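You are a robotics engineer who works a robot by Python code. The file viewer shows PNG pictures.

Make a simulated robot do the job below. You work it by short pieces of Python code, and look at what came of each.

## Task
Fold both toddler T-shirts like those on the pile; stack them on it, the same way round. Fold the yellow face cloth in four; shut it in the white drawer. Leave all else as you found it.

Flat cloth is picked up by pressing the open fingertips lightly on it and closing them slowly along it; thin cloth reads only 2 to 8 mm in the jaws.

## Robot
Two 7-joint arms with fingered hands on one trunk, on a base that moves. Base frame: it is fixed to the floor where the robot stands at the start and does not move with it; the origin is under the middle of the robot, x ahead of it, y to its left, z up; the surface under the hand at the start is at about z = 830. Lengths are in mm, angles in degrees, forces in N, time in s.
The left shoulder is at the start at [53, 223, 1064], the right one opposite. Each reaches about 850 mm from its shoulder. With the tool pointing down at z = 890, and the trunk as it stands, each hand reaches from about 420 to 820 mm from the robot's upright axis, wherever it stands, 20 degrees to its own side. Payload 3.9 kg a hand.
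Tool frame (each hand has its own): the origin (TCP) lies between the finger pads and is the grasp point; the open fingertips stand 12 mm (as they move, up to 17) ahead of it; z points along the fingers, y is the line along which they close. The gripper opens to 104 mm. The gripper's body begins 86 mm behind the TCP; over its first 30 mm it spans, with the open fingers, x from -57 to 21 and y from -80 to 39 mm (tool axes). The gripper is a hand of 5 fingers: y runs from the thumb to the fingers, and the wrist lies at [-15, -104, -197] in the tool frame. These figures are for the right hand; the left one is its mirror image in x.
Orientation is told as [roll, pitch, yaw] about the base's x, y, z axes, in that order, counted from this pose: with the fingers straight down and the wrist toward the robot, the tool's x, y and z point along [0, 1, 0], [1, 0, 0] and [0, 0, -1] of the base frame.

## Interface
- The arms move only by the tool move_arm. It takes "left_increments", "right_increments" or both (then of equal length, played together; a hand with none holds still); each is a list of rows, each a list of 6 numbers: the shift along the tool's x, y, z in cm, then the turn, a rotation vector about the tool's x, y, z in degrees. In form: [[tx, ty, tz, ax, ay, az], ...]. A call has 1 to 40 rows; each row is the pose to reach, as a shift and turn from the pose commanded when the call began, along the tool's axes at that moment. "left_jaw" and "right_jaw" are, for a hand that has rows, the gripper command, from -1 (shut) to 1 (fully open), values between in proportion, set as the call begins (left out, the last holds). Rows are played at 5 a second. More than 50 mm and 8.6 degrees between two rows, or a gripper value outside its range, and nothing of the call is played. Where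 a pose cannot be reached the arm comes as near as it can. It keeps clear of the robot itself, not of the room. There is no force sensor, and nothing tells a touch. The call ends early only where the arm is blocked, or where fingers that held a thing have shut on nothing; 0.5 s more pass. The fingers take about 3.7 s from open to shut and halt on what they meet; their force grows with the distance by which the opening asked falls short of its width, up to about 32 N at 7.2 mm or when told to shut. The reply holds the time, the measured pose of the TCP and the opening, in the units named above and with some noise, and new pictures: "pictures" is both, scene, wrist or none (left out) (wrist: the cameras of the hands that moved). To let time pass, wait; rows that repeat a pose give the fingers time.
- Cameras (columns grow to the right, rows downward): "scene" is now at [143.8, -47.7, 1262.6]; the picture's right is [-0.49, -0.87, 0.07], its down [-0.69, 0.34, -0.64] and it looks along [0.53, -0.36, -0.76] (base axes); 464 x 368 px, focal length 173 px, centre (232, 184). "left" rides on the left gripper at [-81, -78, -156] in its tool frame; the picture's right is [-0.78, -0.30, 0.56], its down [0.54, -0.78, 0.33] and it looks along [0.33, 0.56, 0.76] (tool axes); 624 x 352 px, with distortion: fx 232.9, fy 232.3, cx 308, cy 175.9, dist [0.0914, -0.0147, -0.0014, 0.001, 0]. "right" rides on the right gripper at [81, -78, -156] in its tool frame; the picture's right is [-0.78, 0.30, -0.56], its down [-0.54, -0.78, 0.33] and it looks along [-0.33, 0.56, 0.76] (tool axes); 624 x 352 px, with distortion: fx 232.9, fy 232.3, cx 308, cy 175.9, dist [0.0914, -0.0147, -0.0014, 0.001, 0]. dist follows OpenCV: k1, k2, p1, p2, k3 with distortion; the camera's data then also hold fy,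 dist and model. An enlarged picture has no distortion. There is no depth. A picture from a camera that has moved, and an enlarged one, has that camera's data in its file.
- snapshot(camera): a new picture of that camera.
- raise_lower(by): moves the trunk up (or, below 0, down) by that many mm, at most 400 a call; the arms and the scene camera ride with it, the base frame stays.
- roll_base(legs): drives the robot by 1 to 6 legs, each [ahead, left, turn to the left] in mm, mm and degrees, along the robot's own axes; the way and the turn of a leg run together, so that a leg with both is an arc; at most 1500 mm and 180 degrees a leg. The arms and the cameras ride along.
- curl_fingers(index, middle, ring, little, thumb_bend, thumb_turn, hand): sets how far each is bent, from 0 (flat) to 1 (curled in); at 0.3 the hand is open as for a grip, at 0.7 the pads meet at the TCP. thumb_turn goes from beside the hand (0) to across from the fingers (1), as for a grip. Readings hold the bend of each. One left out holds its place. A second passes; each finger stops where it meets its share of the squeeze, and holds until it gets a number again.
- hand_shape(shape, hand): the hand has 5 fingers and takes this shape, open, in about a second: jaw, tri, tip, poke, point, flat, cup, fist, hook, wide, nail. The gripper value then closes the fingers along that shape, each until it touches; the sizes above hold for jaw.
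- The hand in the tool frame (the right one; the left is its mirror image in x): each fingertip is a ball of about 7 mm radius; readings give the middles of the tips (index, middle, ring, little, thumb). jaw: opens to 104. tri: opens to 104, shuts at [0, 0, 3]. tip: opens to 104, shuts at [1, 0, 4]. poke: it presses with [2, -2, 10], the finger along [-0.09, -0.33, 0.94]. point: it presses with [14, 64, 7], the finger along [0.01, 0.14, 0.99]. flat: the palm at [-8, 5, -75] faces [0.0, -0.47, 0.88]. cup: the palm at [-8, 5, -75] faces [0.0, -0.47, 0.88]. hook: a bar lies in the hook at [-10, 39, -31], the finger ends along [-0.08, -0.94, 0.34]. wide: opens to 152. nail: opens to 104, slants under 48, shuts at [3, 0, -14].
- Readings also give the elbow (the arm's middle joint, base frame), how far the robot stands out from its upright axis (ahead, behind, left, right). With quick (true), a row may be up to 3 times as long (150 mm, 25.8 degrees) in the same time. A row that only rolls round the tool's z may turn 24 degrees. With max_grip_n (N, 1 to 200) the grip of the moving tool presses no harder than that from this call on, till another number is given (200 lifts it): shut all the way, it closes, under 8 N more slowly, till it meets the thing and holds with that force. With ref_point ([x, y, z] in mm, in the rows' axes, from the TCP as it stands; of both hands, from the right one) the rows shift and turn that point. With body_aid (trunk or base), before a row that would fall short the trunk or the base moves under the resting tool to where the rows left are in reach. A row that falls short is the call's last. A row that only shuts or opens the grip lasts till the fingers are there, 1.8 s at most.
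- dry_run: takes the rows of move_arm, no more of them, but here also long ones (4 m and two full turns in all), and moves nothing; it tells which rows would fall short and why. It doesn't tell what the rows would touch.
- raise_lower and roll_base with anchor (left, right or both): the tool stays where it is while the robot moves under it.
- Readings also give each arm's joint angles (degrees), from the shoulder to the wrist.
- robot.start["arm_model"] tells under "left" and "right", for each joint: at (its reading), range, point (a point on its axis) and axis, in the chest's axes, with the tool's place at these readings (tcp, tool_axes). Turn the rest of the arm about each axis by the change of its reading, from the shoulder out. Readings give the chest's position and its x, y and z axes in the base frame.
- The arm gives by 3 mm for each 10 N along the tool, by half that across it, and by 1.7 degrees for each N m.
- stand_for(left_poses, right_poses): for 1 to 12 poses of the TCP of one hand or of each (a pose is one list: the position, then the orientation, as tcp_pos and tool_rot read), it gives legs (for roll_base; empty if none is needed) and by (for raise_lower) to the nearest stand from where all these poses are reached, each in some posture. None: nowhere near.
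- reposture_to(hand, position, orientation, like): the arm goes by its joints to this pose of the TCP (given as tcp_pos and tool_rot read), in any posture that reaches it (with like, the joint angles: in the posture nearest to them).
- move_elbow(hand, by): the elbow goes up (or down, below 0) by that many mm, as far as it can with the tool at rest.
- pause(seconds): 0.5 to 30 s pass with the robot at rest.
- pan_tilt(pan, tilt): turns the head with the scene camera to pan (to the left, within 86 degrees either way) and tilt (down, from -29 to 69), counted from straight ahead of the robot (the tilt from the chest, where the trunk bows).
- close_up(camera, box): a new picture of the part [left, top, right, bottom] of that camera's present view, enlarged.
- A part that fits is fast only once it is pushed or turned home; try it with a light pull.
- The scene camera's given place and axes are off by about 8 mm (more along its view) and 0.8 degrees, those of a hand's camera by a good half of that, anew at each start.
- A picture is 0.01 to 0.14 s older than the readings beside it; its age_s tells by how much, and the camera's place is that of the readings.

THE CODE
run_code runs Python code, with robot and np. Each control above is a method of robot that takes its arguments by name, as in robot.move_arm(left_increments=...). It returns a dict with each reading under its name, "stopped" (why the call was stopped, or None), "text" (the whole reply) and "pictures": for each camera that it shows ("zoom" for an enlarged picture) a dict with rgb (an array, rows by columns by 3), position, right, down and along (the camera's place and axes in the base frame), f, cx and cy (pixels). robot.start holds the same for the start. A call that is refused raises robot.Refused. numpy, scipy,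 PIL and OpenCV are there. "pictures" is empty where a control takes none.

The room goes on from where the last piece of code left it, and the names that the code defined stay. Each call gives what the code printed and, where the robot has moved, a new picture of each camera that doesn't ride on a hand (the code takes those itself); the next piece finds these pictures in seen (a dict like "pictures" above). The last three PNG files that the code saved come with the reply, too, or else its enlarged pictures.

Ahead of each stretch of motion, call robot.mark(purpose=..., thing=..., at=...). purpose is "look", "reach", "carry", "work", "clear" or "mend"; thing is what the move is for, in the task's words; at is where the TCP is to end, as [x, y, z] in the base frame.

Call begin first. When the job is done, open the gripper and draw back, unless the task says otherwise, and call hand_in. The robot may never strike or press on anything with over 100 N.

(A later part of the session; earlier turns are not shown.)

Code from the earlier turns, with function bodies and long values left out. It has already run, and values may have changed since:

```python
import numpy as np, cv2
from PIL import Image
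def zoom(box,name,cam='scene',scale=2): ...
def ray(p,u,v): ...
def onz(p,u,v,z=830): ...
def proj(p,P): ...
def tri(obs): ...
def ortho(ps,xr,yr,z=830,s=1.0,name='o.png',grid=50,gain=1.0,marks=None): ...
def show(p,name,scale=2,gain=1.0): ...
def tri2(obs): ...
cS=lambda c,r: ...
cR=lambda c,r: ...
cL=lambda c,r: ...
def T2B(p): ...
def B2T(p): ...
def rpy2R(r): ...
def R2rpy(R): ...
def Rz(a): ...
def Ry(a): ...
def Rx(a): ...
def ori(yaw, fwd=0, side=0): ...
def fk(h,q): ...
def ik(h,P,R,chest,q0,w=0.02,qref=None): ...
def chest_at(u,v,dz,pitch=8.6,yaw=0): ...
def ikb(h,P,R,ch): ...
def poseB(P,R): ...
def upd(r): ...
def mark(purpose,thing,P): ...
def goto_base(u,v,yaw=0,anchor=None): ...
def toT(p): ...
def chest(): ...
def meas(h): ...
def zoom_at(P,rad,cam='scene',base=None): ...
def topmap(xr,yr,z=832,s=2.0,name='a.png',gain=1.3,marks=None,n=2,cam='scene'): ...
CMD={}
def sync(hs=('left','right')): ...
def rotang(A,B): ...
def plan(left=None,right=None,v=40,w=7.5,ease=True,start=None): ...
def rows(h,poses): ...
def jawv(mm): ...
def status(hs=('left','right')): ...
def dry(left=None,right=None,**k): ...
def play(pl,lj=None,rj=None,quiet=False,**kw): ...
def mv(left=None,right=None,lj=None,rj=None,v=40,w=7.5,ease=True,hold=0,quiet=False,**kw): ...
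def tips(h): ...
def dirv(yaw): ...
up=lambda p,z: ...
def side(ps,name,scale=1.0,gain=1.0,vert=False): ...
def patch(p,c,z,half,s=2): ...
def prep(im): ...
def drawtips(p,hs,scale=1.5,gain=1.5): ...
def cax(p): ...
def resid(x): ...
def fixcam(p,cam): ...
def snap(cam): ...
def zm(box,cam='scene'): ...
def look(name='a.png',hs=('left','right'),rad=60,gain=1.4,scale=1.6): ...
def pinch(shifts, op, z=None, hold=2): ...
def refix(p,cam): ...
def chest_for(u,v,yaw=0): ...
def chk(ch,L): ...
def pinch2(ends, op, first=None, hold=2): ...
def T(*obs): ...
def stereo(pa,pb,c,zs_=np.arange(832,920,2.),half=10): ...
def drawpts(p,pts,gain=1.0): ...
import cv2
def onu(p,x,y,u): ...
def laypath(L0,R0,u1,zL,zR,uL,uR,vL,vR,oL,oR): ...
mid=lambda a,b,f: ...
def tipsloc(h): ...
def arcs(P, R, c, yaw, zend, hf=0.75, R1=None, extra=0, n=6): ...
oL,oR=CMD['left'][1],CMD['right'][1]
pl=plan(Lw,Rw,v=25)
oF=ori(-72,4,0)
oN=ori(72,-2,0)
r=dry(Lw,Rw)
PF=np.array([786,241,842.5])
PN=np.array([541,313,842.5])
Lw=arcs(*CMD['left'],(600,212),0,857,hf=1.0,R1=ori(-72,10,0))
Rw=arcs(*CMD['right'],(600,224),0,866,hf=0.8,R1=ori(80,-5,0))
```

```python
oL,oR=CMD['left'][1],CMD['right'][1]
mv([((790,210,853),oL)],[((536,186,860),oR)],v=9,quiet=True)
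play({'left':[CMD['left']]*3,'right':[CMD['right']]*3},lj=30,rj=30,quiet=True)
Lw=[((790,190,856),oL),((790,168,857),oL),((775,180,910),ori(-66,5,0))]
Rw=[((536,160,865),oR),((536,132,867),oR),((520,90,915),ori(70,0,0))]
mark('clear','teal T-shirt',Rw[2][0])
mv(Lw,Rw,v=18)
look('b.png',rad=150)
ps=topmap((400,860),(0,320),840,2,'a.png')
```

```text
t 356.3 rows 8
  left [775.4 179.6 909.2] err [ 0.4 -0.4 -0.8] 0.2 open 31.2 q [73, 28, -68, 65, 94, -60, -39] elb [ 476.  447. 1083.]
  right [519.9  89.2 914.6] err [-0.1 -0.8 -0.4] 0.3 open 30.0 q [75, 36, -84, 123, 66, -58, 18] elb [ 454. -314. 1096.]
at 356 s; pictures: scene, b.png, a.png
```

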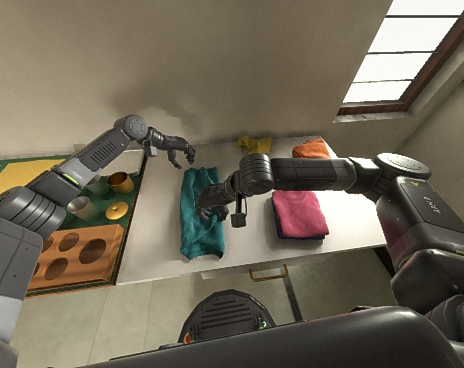

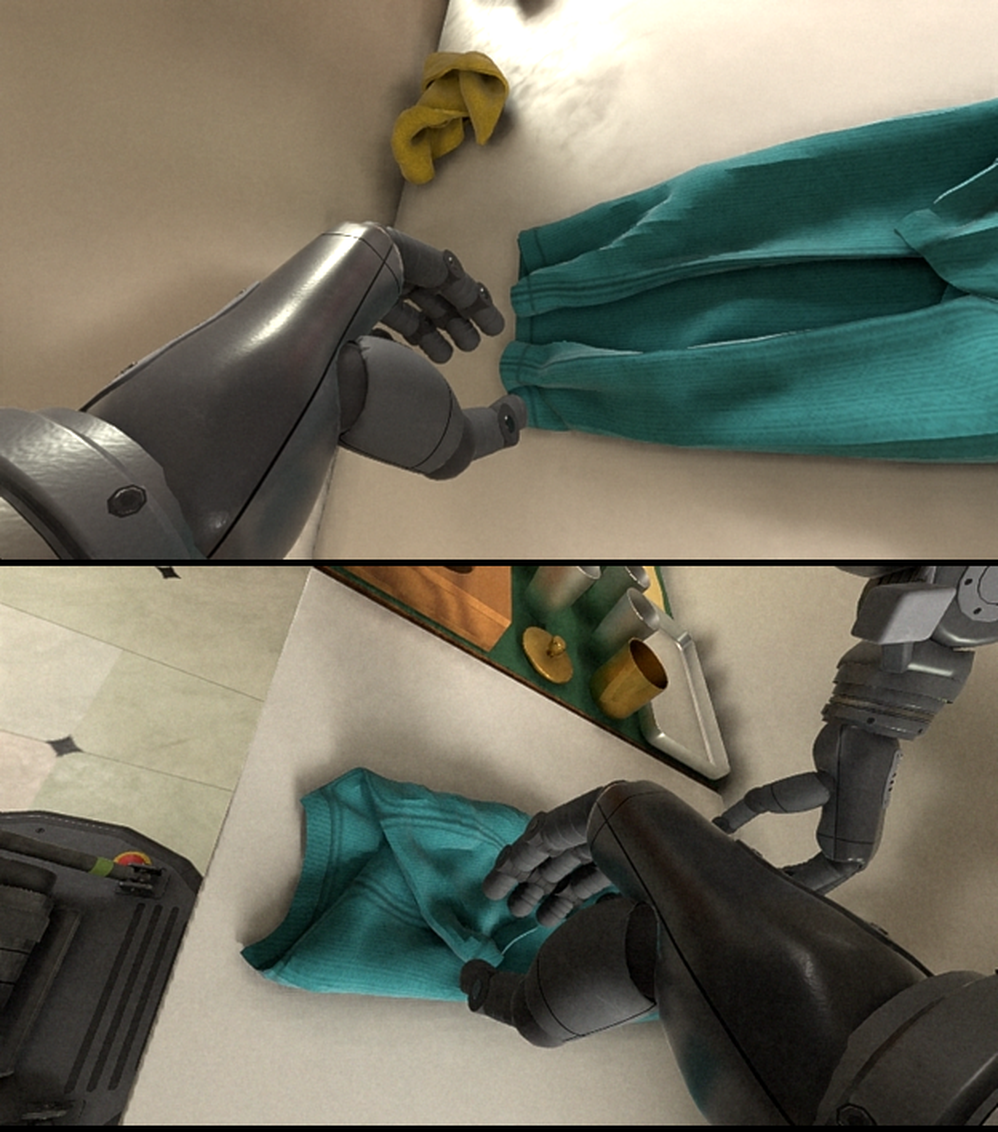

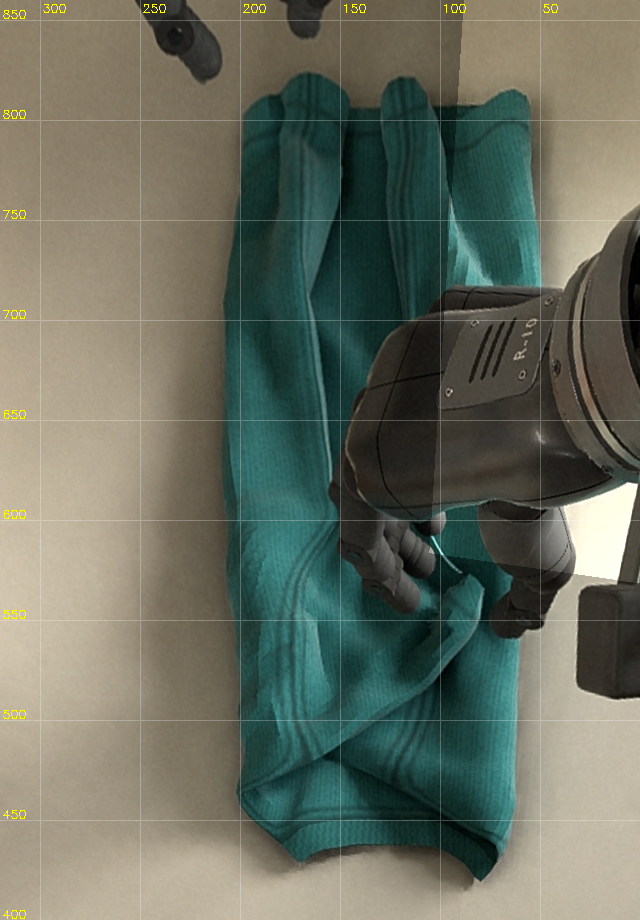

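```python
mark('reach','teal T-shirt collar corners',(450,76,875))
goto_base(112,100);sync()
oL=ori(-27,9,-9);oR=ori(27,9,9)
PL=np.array([465,181,845.]);PR=np.array([449,76,845.])
Lw=[((600,235,935),ori(-48,6,-4)),(PL+(0,4,38),oL)]
Rw=[((452,72,915),ori(48,5,5)),(PR+(0,-2,38),oR)]
r=dry(Lw+[(PL,oL)],Rw+[(PR,oR)]);print(r['text'][:300])
if 'every row' in r['text']:
    mv(Lw,Rw,lj=40,rj=40,v=35)
    print(tips('left').round(1),tips('right').round(1))
    za=zoom_at((460,170,838),70,'left');zb=zoom_at((450,80,838),70,'right')
    side([za,zb],'b.png',1.6,1.3,True)
    ortho([za],(390,520),(40,230),838,4,'a.png',gain=1.4);ortho([zb],(390,520),(40,230),838,4,'c.png',gain=1.4)
    side([np.array(Image.open('a.png').convert('RGB')),np.array(Image.open('c.png').convert('RGB'))],'a.png',1,1,True)
```

```text
base [112.  98.   0.] -0.1 None
dry 10 every row is in reach
left fingertips at the last pose, as now bent (base frame): [[508.0, 13.0, 846.0], [521.0, 25.0, 843.0], [533.0, 38.0, 844.0], [545.0, 49.0, 855.0], [480.0, 49.0, 838.0]]
right fingertips at the last pose, as now bent (base frame): [[471.0, -52.0, 846.0], [474.0, -68.0, 843.0], [478.0, -85.0, 845.0], [480.0, -102.0, 854.0], [428.0, -65.0, 839.0]]
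every row is in reach
left fingertips at the last pose, as now bent (base frame): [[508.0, 13.0, 846.0], [521.0, 25.0, 843.0], [533.0, 38.0, 844.0], [545.0, 49.0, 855.0], [480.0, 49.0, 838.0]]
right fingertips at the last pose, as now bent (base frame): [[471.0, -52.0, 846.0], [474.0, -68.0, 843.0],
t 360.6 rows 10
  left [464.4 185.3 883.6] err [-0.6  0.3  0.6] 0.1 open 39.3 q [48, 54, -70, 138, 28, -62, 60] elb [ 285.  577. 1035.]
  right [447.6  74.1 883.9] err [-1.4  0.1  0.9] 0.3 open 38.7 q [55, 42, -80, 138, 21, -72, 70] elb [ 338. -328. 1020.]
[[484.8 167.  884.8]
 [493.1 182.  882. ]
 [501.  197.6 884.2]
 [509.3 212.7 892.5]
 [439.4 197.2 876.7]] [[468.9  92.4 885.5]
 [476.6  77.7 882.1]
 [485.2  61.9 884.1]
 [492.5  47.2 893.3]
 [423.9  61.7 875.6]]
at 361 s; pictures: scene, b.png, c.png, a.png
```

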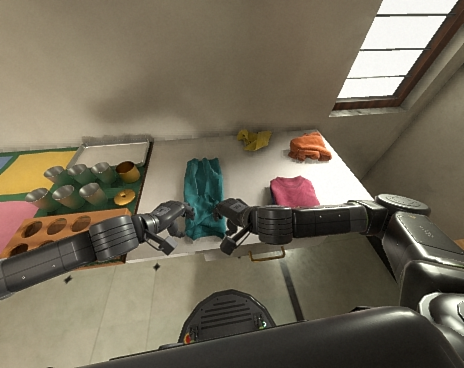

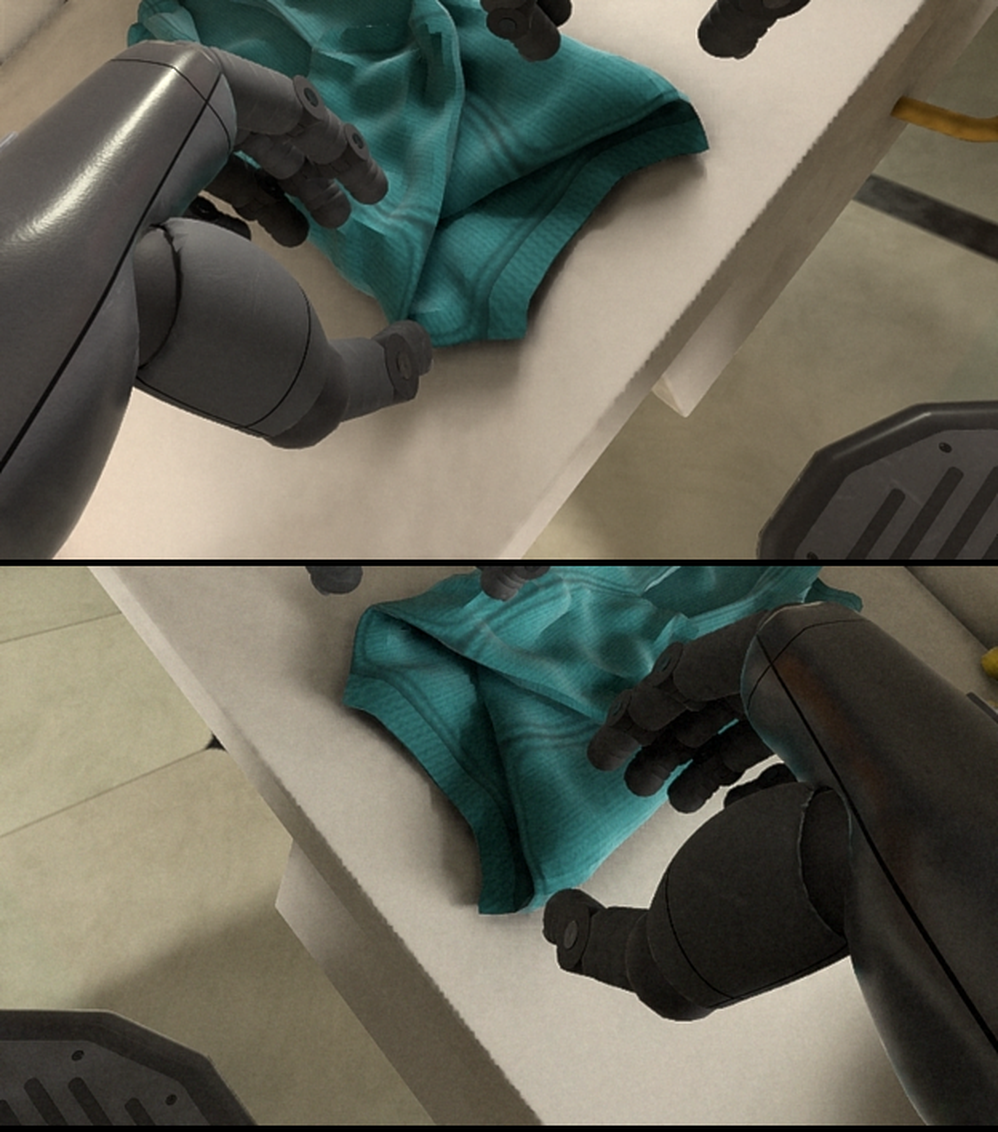

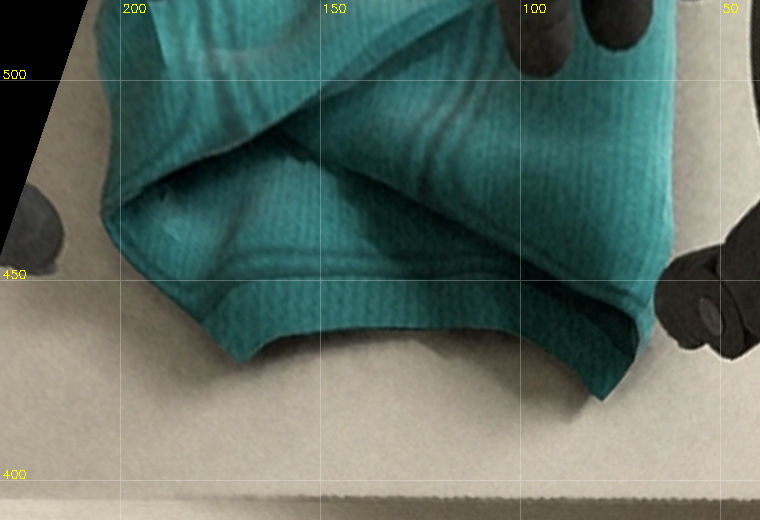

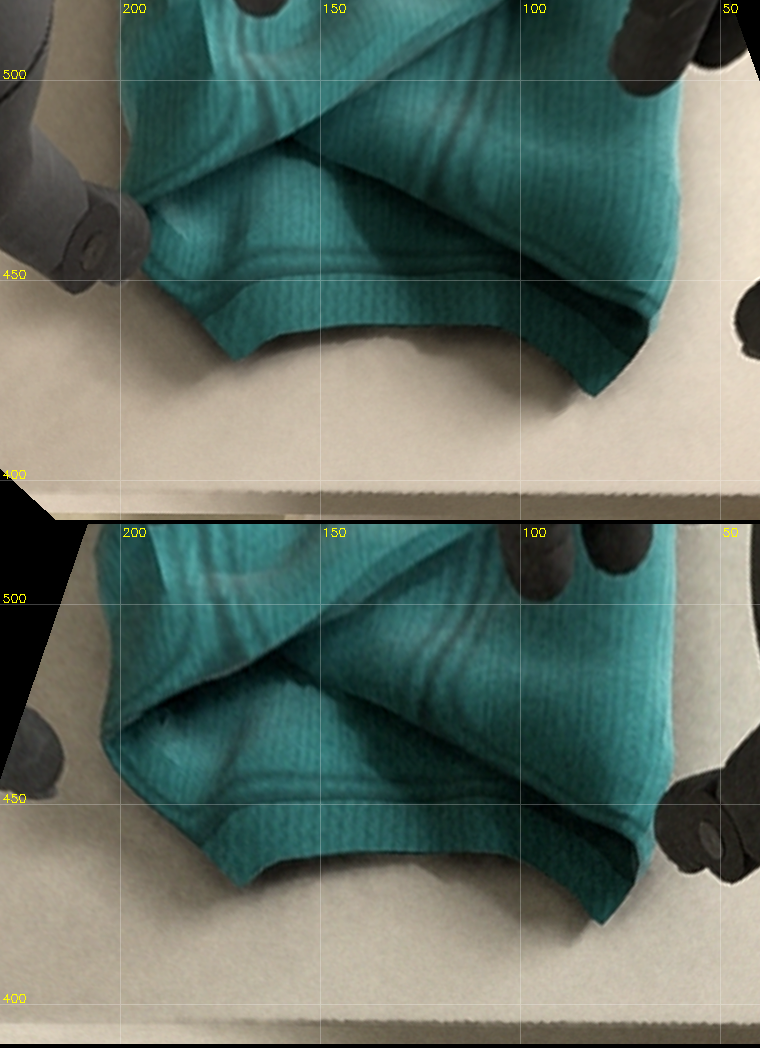

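```python
oL=ori(-27,11,-9);oR=ori(27,11,9)
PL=np.array([465,181,846.]);PR=np.array([449,76,846.3])
mv([(PL+(0,1,14),oL),(PL,oL)],[(PR+(0,0,14),oR),(PR,oR)],v=16)
tl,tr=tips('left'),tips('right');print(tl.round(1),tr.round(1))
assert tl[4,2]<841.5 and tr[4,2]<841.5
pinch2({'left':(PL+15*dirv(-27)+(0,0,-1),ori(-27,6,-9)),'right':(PR+15*dirv(27)+(0,0,-1),ori(27,6,9))},39)
look('c.png',rad=60)
a,b=CMD['left'][0],CMD['right'][0]
oL2=ori(-33,5,-8);oR2=ori(33,5,8)
path=[(8,0,30),(45,0,85),(115,-1,118),(190,-3,98),(232,-4,58),(245,-4,34)]
Lw=[(a+np.array(p)*[1,1,1],mid(CMD['left'][1],oL2,(i+1)/6)) for i,p in enumerate(path)]
Rw=[(b+np.array(p)*[1.08,1,1.03],mid(CMD['right'][1],oR2,(i+1)/6)) for i,p in enumerate(path)]
r=dry(Lw,Rw);print(r['text'][:60])
if 'every row' in r['text']:
    mark('work','teal T-shirt half fold',Rw[-1][0])
    mv(Lw,Rw,v=24)
look('b.png',rad=130)
ps=topmap((500,900),(0,280),840,2,'a.png')
```

```text
t 361.8 rows 4
  left [463.5 180.7 847.9] err [-1.5 -0.3  1.9] 0.3 open 39.6 q [41, 54, -72, 135, 18, -56, 60] elb [ 270.  574. 1016.]
  right [447.4  76.2 847.9] err [-1.6  0.2  1.6] 0.3 open 38.7 q [49, 42, -83, 135, 12, -67, 70] elb [ 321. -330. 1001.]
[[483.8 162.4 850. ]
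 [492.2 177.3 847.1]
 [500.2 193.  849.3]
 [508.2 208.2 857.6]
 [438.8 192.6 840.1]] [[468.7  94.4 850.3]
 [476.4  79.8 847. ]
 [485.   63.9 848.9]
 [492.   49.1 858.2]
 [424.   63.9 838.9]]
t 364.1 rows 8
  left [477.6 174.  847.6] err [-0.8 -0.2  2.6] 0.5 open 0.0 q [47, 50, -73, 131, 27, -60, 58] elb [ 296.  560. 1019.]
  right [461.7  83.3 847.6] err [-0.6  0.5  2.3] 0.4 open 0.0 q [53, 39, -82, 130, 21, -69, 68] elb [ 341. -315. 1007.]
dry 10 every row is in reach
left fingertips at the last pose, as now bent (base frame): [[738.0, -64.0, 876.0], [751.0, -52.0, 873.0], [762.0, -37.0, 874.0], [775.0, -28.0, 885.0], [735.0, -51.0, 875.0]]
right fingertips at the last pose, as now bent (base frame): [[718.0, -135.0, 878.0], [722.0, -154.0, 875.0], [723.0, -169.0, 877.0], [729.0, -185.0, 887.0], [709.0, -144.0, 877.0]]
every row is in reach
left fingertips at the last pose, as n
t 369.3 rows 16
  left [722.8 170.3 879.4] err [-0.5  0.2  0.4] 0.3 open 0.0 q [67, 28, -67, 76, 66, -51, 11] elb [ 405.  461. 1053.]
  right [726.5  79.1 881.3] err [-0.4  0.3  1. ] 0.1 open 0.0 q [71, 22, -74, 72, 65, -49, 17] elb [ 424. -229. 1067.]
at 371 s; pictures: scene, c.png, b.png, a.png
```

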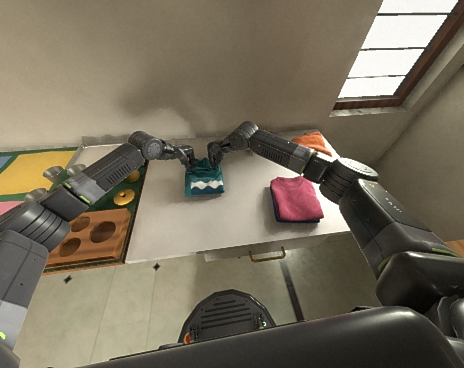

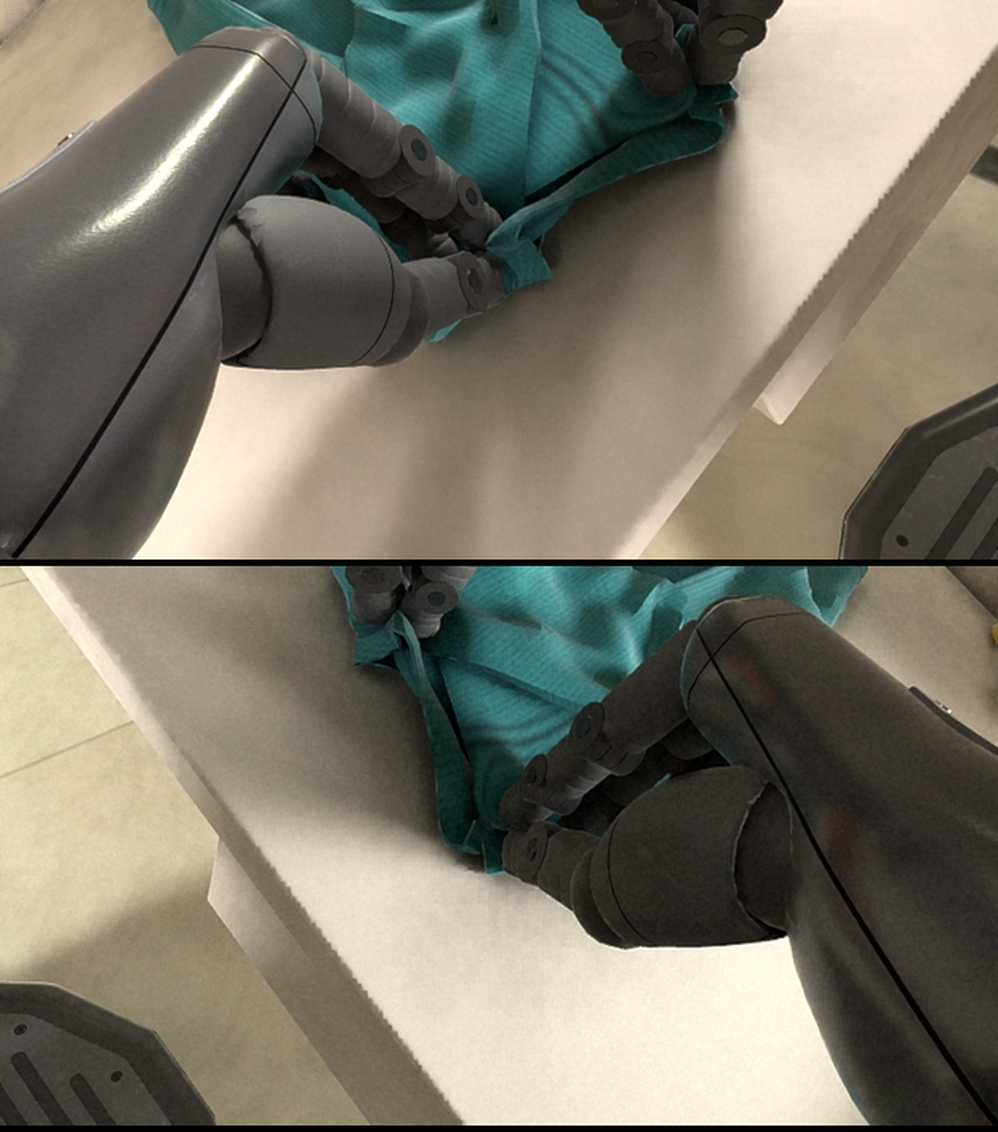

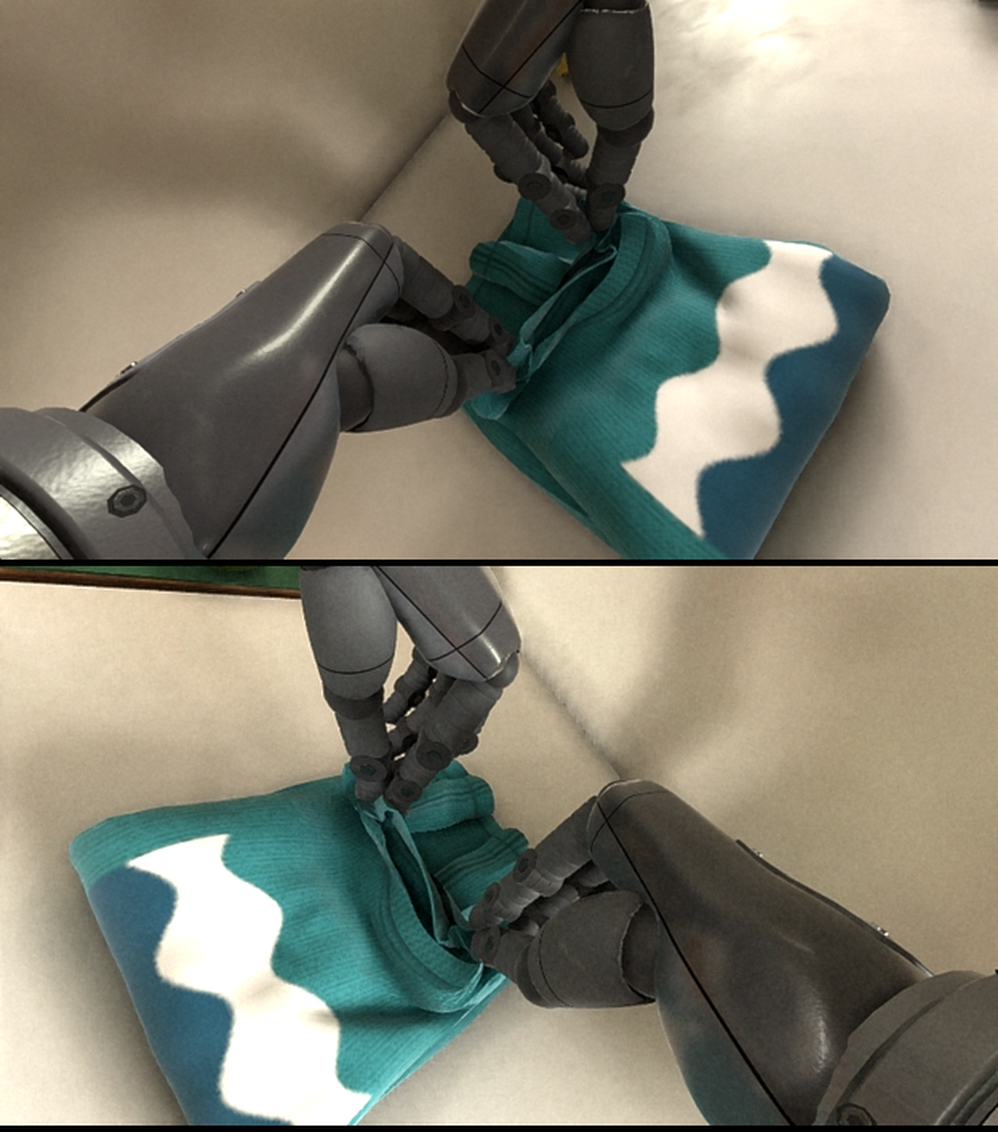

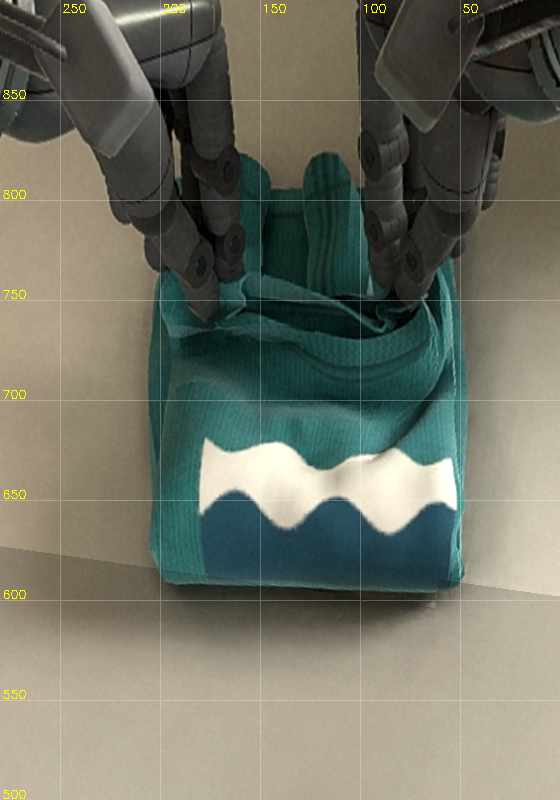

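```python
a,b=CMD['left'][0],CMD['right'][0]
L1=[(a+(38,1,-5),oL2)];R1=[(b+(38,0,-6),oR2)]
oL3=ori(-30,16,0);oR3=ori(30,16,0)
L2=[((790,173,871),mid(oL2,oL3,.4)),((835,176,868),oL3),((838,182,905),oL3)]
R2=[((792,77,871),mid(oR2,oR3,.4)),((837,73,868),oR3),((838,68,905),oR3)]
r=dry(L1+L2,R1+R2);print(r['text'][:200])
if 'every row' in r['text']:
    mv(L1,R1,v=14,quiet=True)
    mark('clear','teal T-shirt',R2[-1][0])
    play({'left':[CMD['left']]*3,'right':[CMD['right']]*3},lj=30,rj=30,quiet=True)
    mv(L2,R2,v=16)
look('b.png',rad=130)
ps=topmap((540,900),(0,280),850,2,'a.png')
```

```text
dry 5 every row is in reach
left fingertips at the last pose, as now bent (base frame): [[853.0, -89.0, 903.0], [865.0, -73.0, 902.0], [874.0, -59.0, 905.0], [884.0, -48.0, 918.0], [850.0, -76.0, 900.0]]
right fingertips at the last pose, as now bent (base frame): [[821.0, -179.0, 903.0], [825.0, -198.0, 902.0], [824.0, -214.0, 906.0], [827.0, -228.0, 918.0], [813.0, -188.0, 901.0]]
every row is in reach
left fingertips at the last pose, as now bent (base frame): [[853.0, -89.0, 903.0], [865.0, -73.0, 902.0], [874.0, -59.0, 905.0], [884.0, -48.0, 918.0], [850.0, -76.0, 900.0]]
ri
t 377.6 rows 8
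  left [837.7 182.7 905.6] err [-0.3  0.7  0.6] 0.3 open 28.8 q [72, 18, -65, 51, 65, -38, -2] elb [ 434.  402. 1071.]
  right [837.4  68.6 905.8] err [-0.6  0.6  0.8] 0.1 open 33.0 q [75, 12, -73, 47, 64, -35, 6] elb [ 444. -172. 1084.]
at 378 s; pictures: scene, b.png, a.png
```

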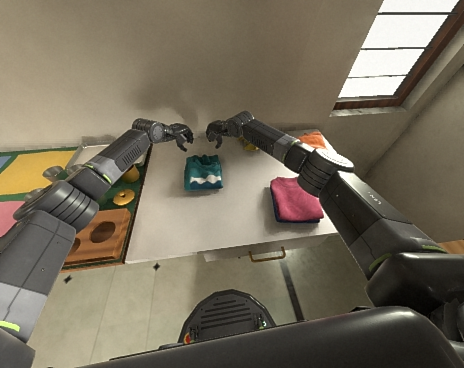

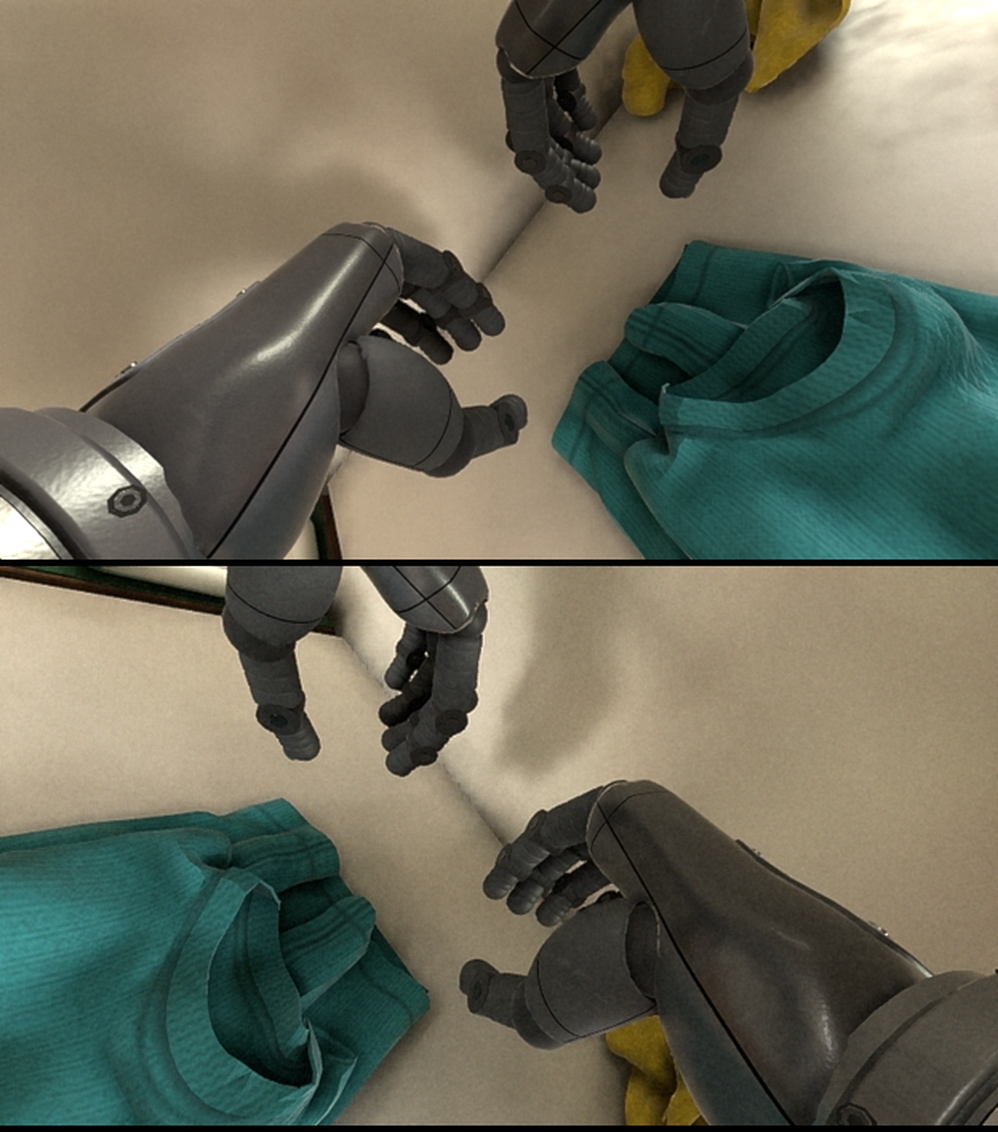

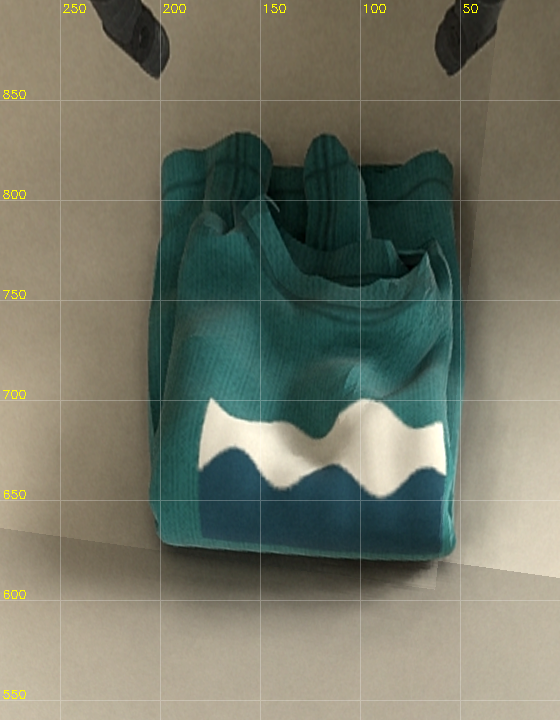

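```python
za=zoom_at((775,125,860),75,'left');zb=zoom_at((775,125,860),75,'right');zc=zoom_at((740,125,860),110,'scene')
side([za,zb],'b.png',1.6,1.6,True);show(zc,'c.png',2,1.7)
def hmap(pa,pb,ur,vr,zr=(832,895),s=2,win=13):
    us=np.arange(ur[1],ur[0],-1/s);vs=np.arange(vr[1],vr[0],-1/s);U,V=np.meshgrid(us,vs,indexing='ij')
    best=np.full(U.shape,-2.);Z=np.zeros(U.shape);IM=np.zeros(U.shape+(3,),np.uint8)
    g=lambda p:cv2.cvtColor(p['rgb'],cv2.COLOR_RGB2GRAY).astype(np.float32)
    ga,gb=g(pa),g(pb);bl=lambda x:cv2.GaussianBlur(x,(0,0),win*s/4)
    for z in np.arange(zr[0],zr[1],1.0):
        P=np.stack([U,V,np.full(U.shape,z)],-1).reshape(-1,3);o=[]
        for p,gg in((pa,ga),(pb,gb)):
            uv=proj(p,P).reshape(U.shape+(2,)).astype(np.float32);o.append(cv2.remap(gg,uv[...,0],uv[...,1],cv2.INTER_LINEAR))
            if p is pa: col=cv2.remap(p['rgb'],uv[...,0],uv[...,1],cv2.INTER_LINEAR)
        a,b=[x-cv2.GaussianBlur(x,(0,0),4*s) for x in o]
        c=bl(a*b)/np.sqrt(bl(a*a)*bl(b*b)+1e-2)
        m=c>best;best[m]=c[m];Z[m]=z;IM[m]=col[m]
    return us,vs,Z,best,IM
us,vs,Z,best,IM=hmap(za,zb,(700,850),(40,220))
np.set_printoptions(linewidth=200)
print('   ',vs[10::20].round().astype(int))
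for i in range(10,len(us),20): print(int(us[i]),np.where(best[i,10::20]>.45,Z[i,10::20]-832,-1).astype(int))
Image.fromarray(np.clip(IM*1.7,0,255).astype(np.uint8)).resize((900,750)).save('a.png')
```

```text
    [215 205 195 185 175 165 155 145 135 125 115 105  95  85  75  65  55  45]
845 [-1  1  0  3  8 12 15 38  3  7 10  6  0  0  0  5 60  0]
835 [ 5 11  8  7 12 12 24 21 14 18 22 17  5  0  2 13 -1  0]
825 [ 0 11 12 13 16 22 24 11 27 23 28 27 15  7 10 14 10  1]
815 [ 1 44  9 62 15 22 33 10 34 16 27 26 25 25  7 11 61  0]
805 [ 0  8  8 13 13 20 10 10 14 15 23 21 20 41 57 61 57  4]
795 [ 3  8  6 14 -1 22 -1 -1 41 16 19 24 18 55 -1 -1 -1  0]
785 [ 6 13 13 -1 -1 -1 -1 35 45 16 18 20 14 12  8 17 -1  0]
775 [-1 12 13 -1 -1 32 39 -1 -1 22 27 20 -1 -1 23 -1 -1 20]
765 [-1 14 -1 29 18 35 40 41 37 22 19 -1 -1 33 31 -1 -1 -1]
755 [-1 -1 -1 28 26 38 37 36 33 -1 31 36 33 32 33 34 11 -1]
745 [-1 -1 -1 -1 30 44 -1 31 31 34 40 40 32 31 32 -1 -1 -1]
735 [-1 -1 -1 -1 -1 -1 24 30 32 37 43 45 32 38 -1 19 -1 -1]
725 [-1 -1 -1 -1 -1 -1 28 28 31 37 43 46 -1 -1 -1 -1 -1 -1]
715 [-1 -1 -1 -1 -1 62 42 27 42 -1 30 50 62 62 -1 -1 -1 -1]
705 [-1 -1 -1 -1 58 50 28  4 -1 -1 41 52 62 -1 -1 -1 -1 -1]
at 378 s; pictures: b.png, c.png, a.png
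```

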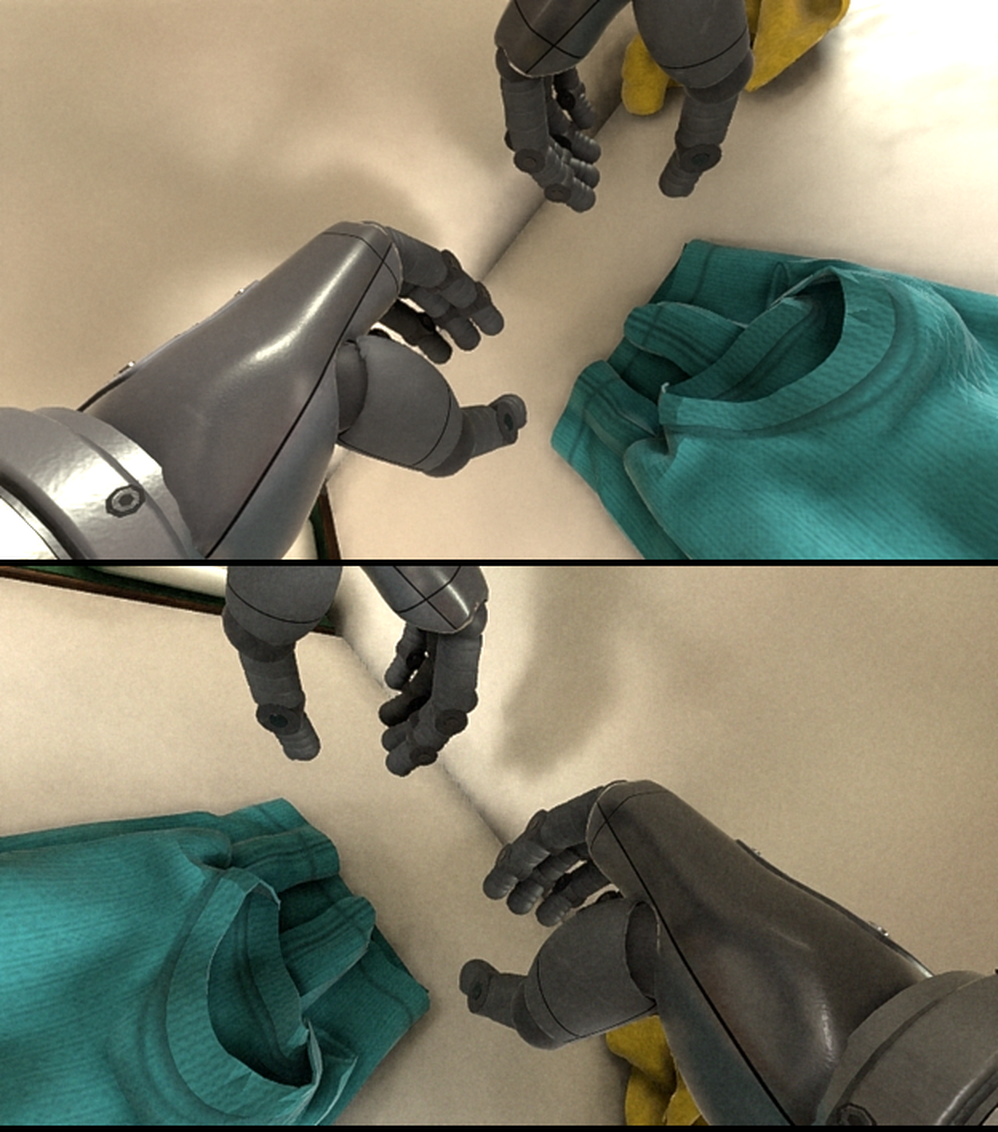

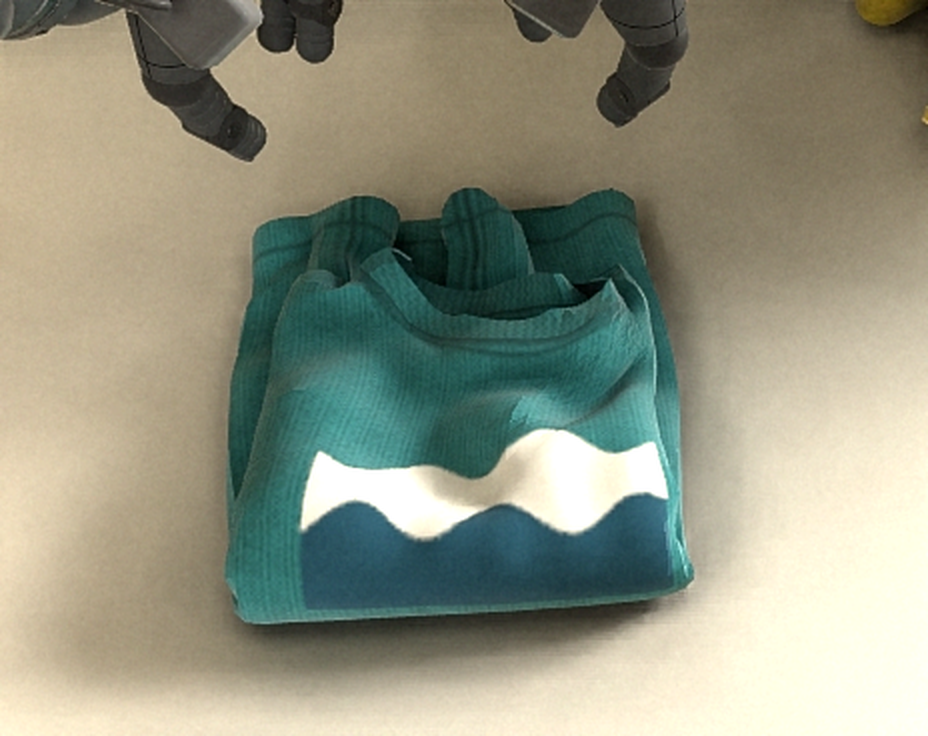

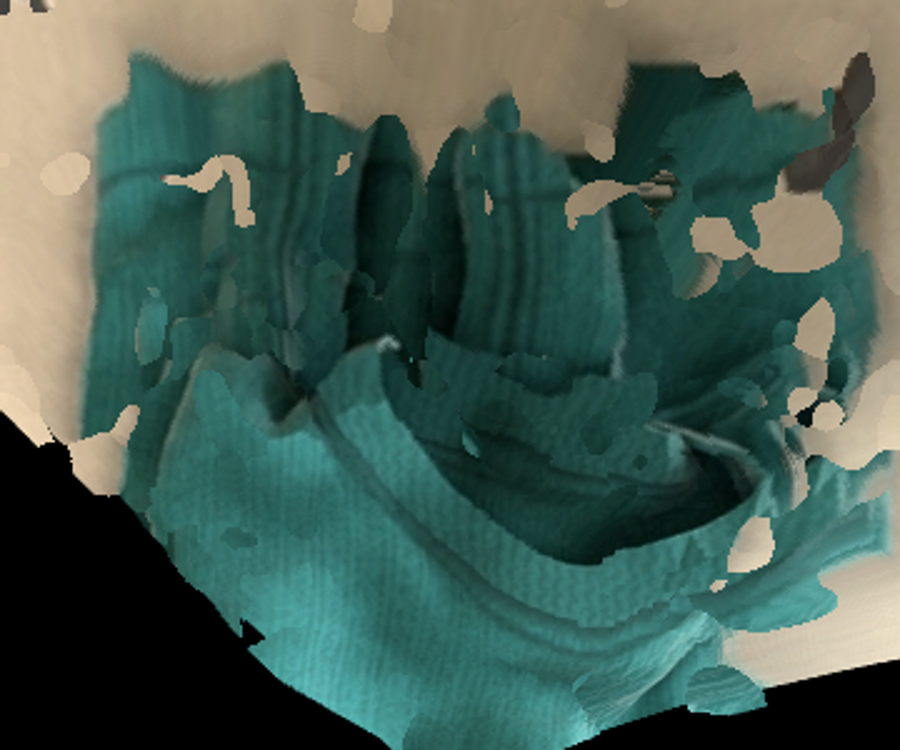

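```python
mark('mend','teal T-shirt shoulders',(764,72,860))
oL=ori(-15,0,-13);oR=ori(15,0,13)
PL=np.array([772,168,859.]);PR=np.array([764,72,857.])
mv([((740,185,915),mid(CMD['left'][1],oL,.7))],[((735,68,915),mid(CMD['right'][1],oR,.7))],lj=38,rj=38,v=40,quiet=True)
goto_base(168,90);sync()
mv([(PL+(0,2,30),oL),(PL,oL)],[(PR+(0,-2,30),oR),(PR,oR)],v=18)
print(tips('left').round(1),tips('right').round(1))
look('b.png',rad=60,gain=1.7)
ps=topmap((540,900),(0,280),850,2,'a.png')
```

```text
base [167.  93.   0.] 0.1 None
t 382.1 rows 5
  left [772.4 168.4 858.2] err [ 0.4  0.4 -0.8] 0.2 open 36.3 q [64, 28, -67, 78, 54, -55, 36] elb [ 456.  450. 1041.]
  right [764.2  72.1 856.4] err [ 0.2  0.1 -0.6] 0.2 open 40.2 q [67, 22, -73, 77, 51, -55, 45] elb [ 472. -237. 1047.]
[[795.4 154.9 856.1]
 [799.9 171.2 851.4]
 [804.4 187.5 852.5]
 [810.8 203.2 860.6]
 [746.9 175.  855.3]] [[788.2  85.3 855.5]
 [792.   69.8 850.2]
 [797.5  53.9 850. ]
 [802.5  37.1 858.6]
 [737.7  65.8 853.2]]
at 383 s; pictures: scene, b.png, a.png
```

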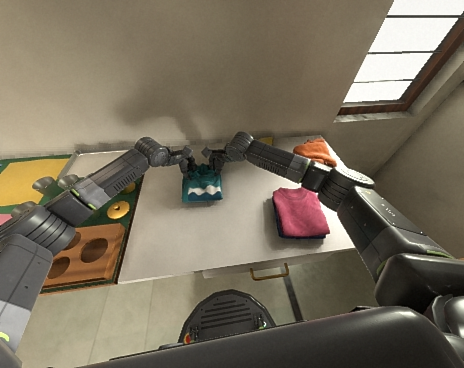

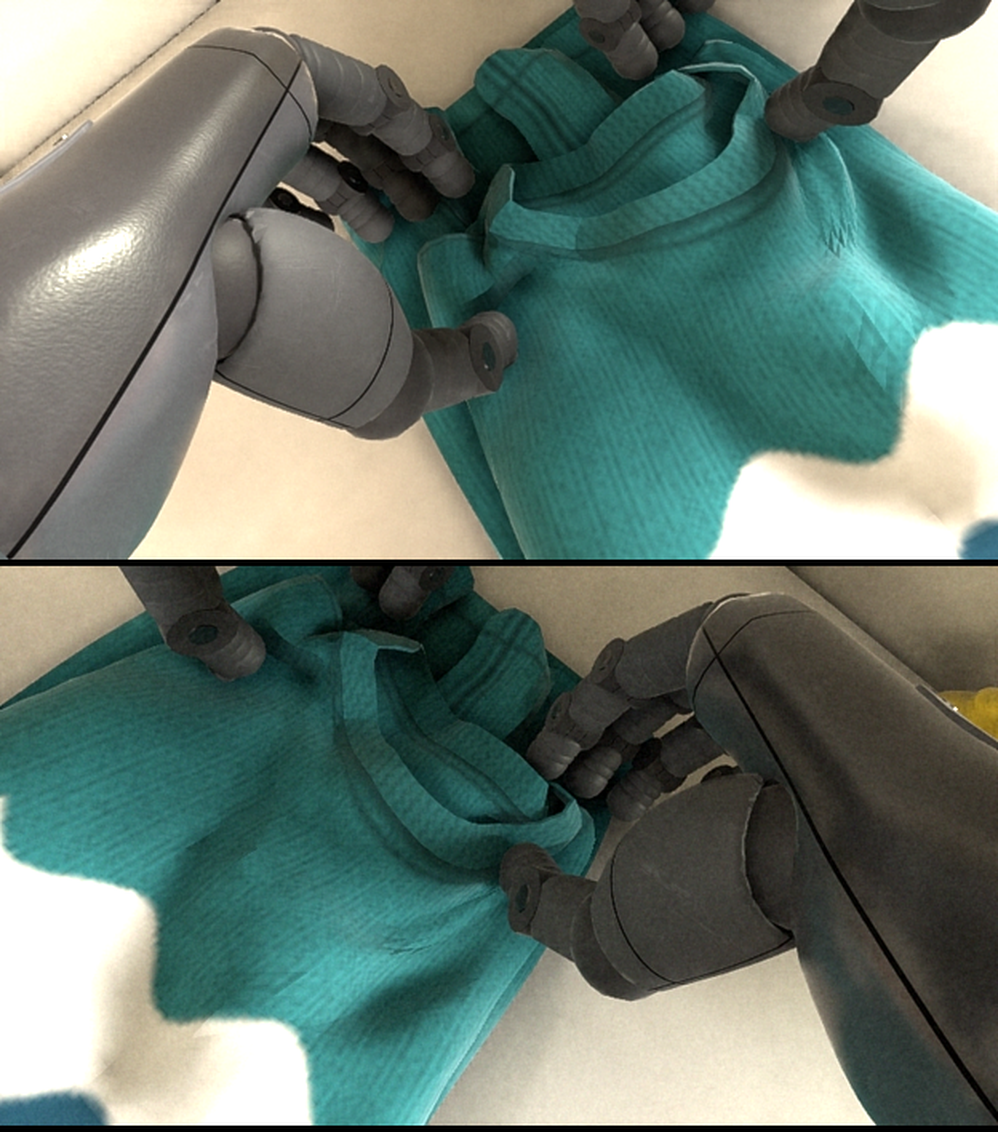

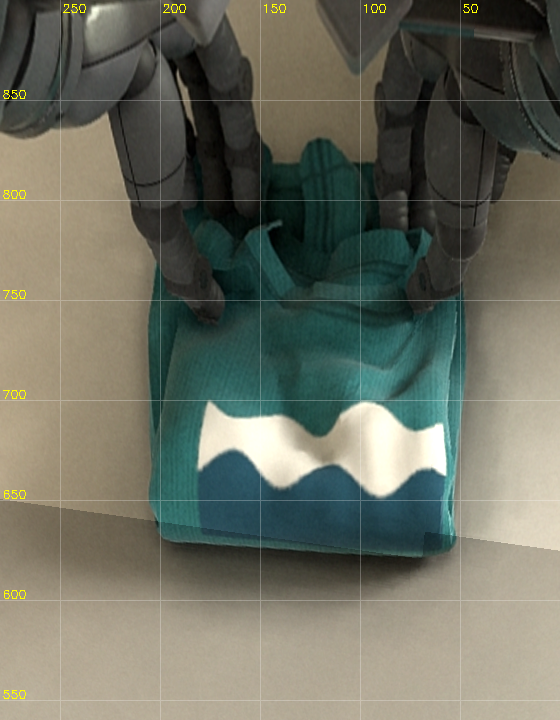

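```python
pinch2({'left':(PL-12*dirv(-15)+(0,0,1),oL),'right':(PR-13*dirv(15)+(0,0,1),oR)},38)
a,b=CMD['left'][0],CMD['right'][0]
mark('work','teal T-shirt half fold',(795,72,880))
mv([((a[0]-12,a[1],890),oL),((a[0]-30,a[1],920),oL)],[((b[0]-10,b[1],889),oR),((b[0]-26,b[1],920),oR)],v=20)
look('b.png',rad=110,gain=1.7)
ps=topmap((540,900),(0,280),840,2,'a.png')
```

```text
t 384.7 rows 8
  left [760.4 171.1 859.5] err [ 0.  -0.  -0.5] 0.2 open 0.0 q [63, 30, -67, 82, 53, -56, 38] elb [ 450.  459. 1040.]
  right [751.4  68.5 857.6] err [-0.1 -0.1 -0.4] 0.2 open 4.8 q [66, 24, -72, 81, 50, -56, 47] elb [ 467. -247. 1045.]
t 386.3 rows 5
  left [730.6 171.1 919.6] err [ 0.2 -0.  -0.4] 0.2 open 0.0 q [67, 34, -66, 93, 55, -64, 44] elb [ 447.  482. 1064.]
  right [725.6  69.1 919.8] err [ 0.2  0.5 -0.2] 0.2 open 1.5 q [71, 27, -71, 91, 52, -64, 52] elb [ 469. -265. 1071.]
at 388 s; pictures: scene, b.png, a.png
```

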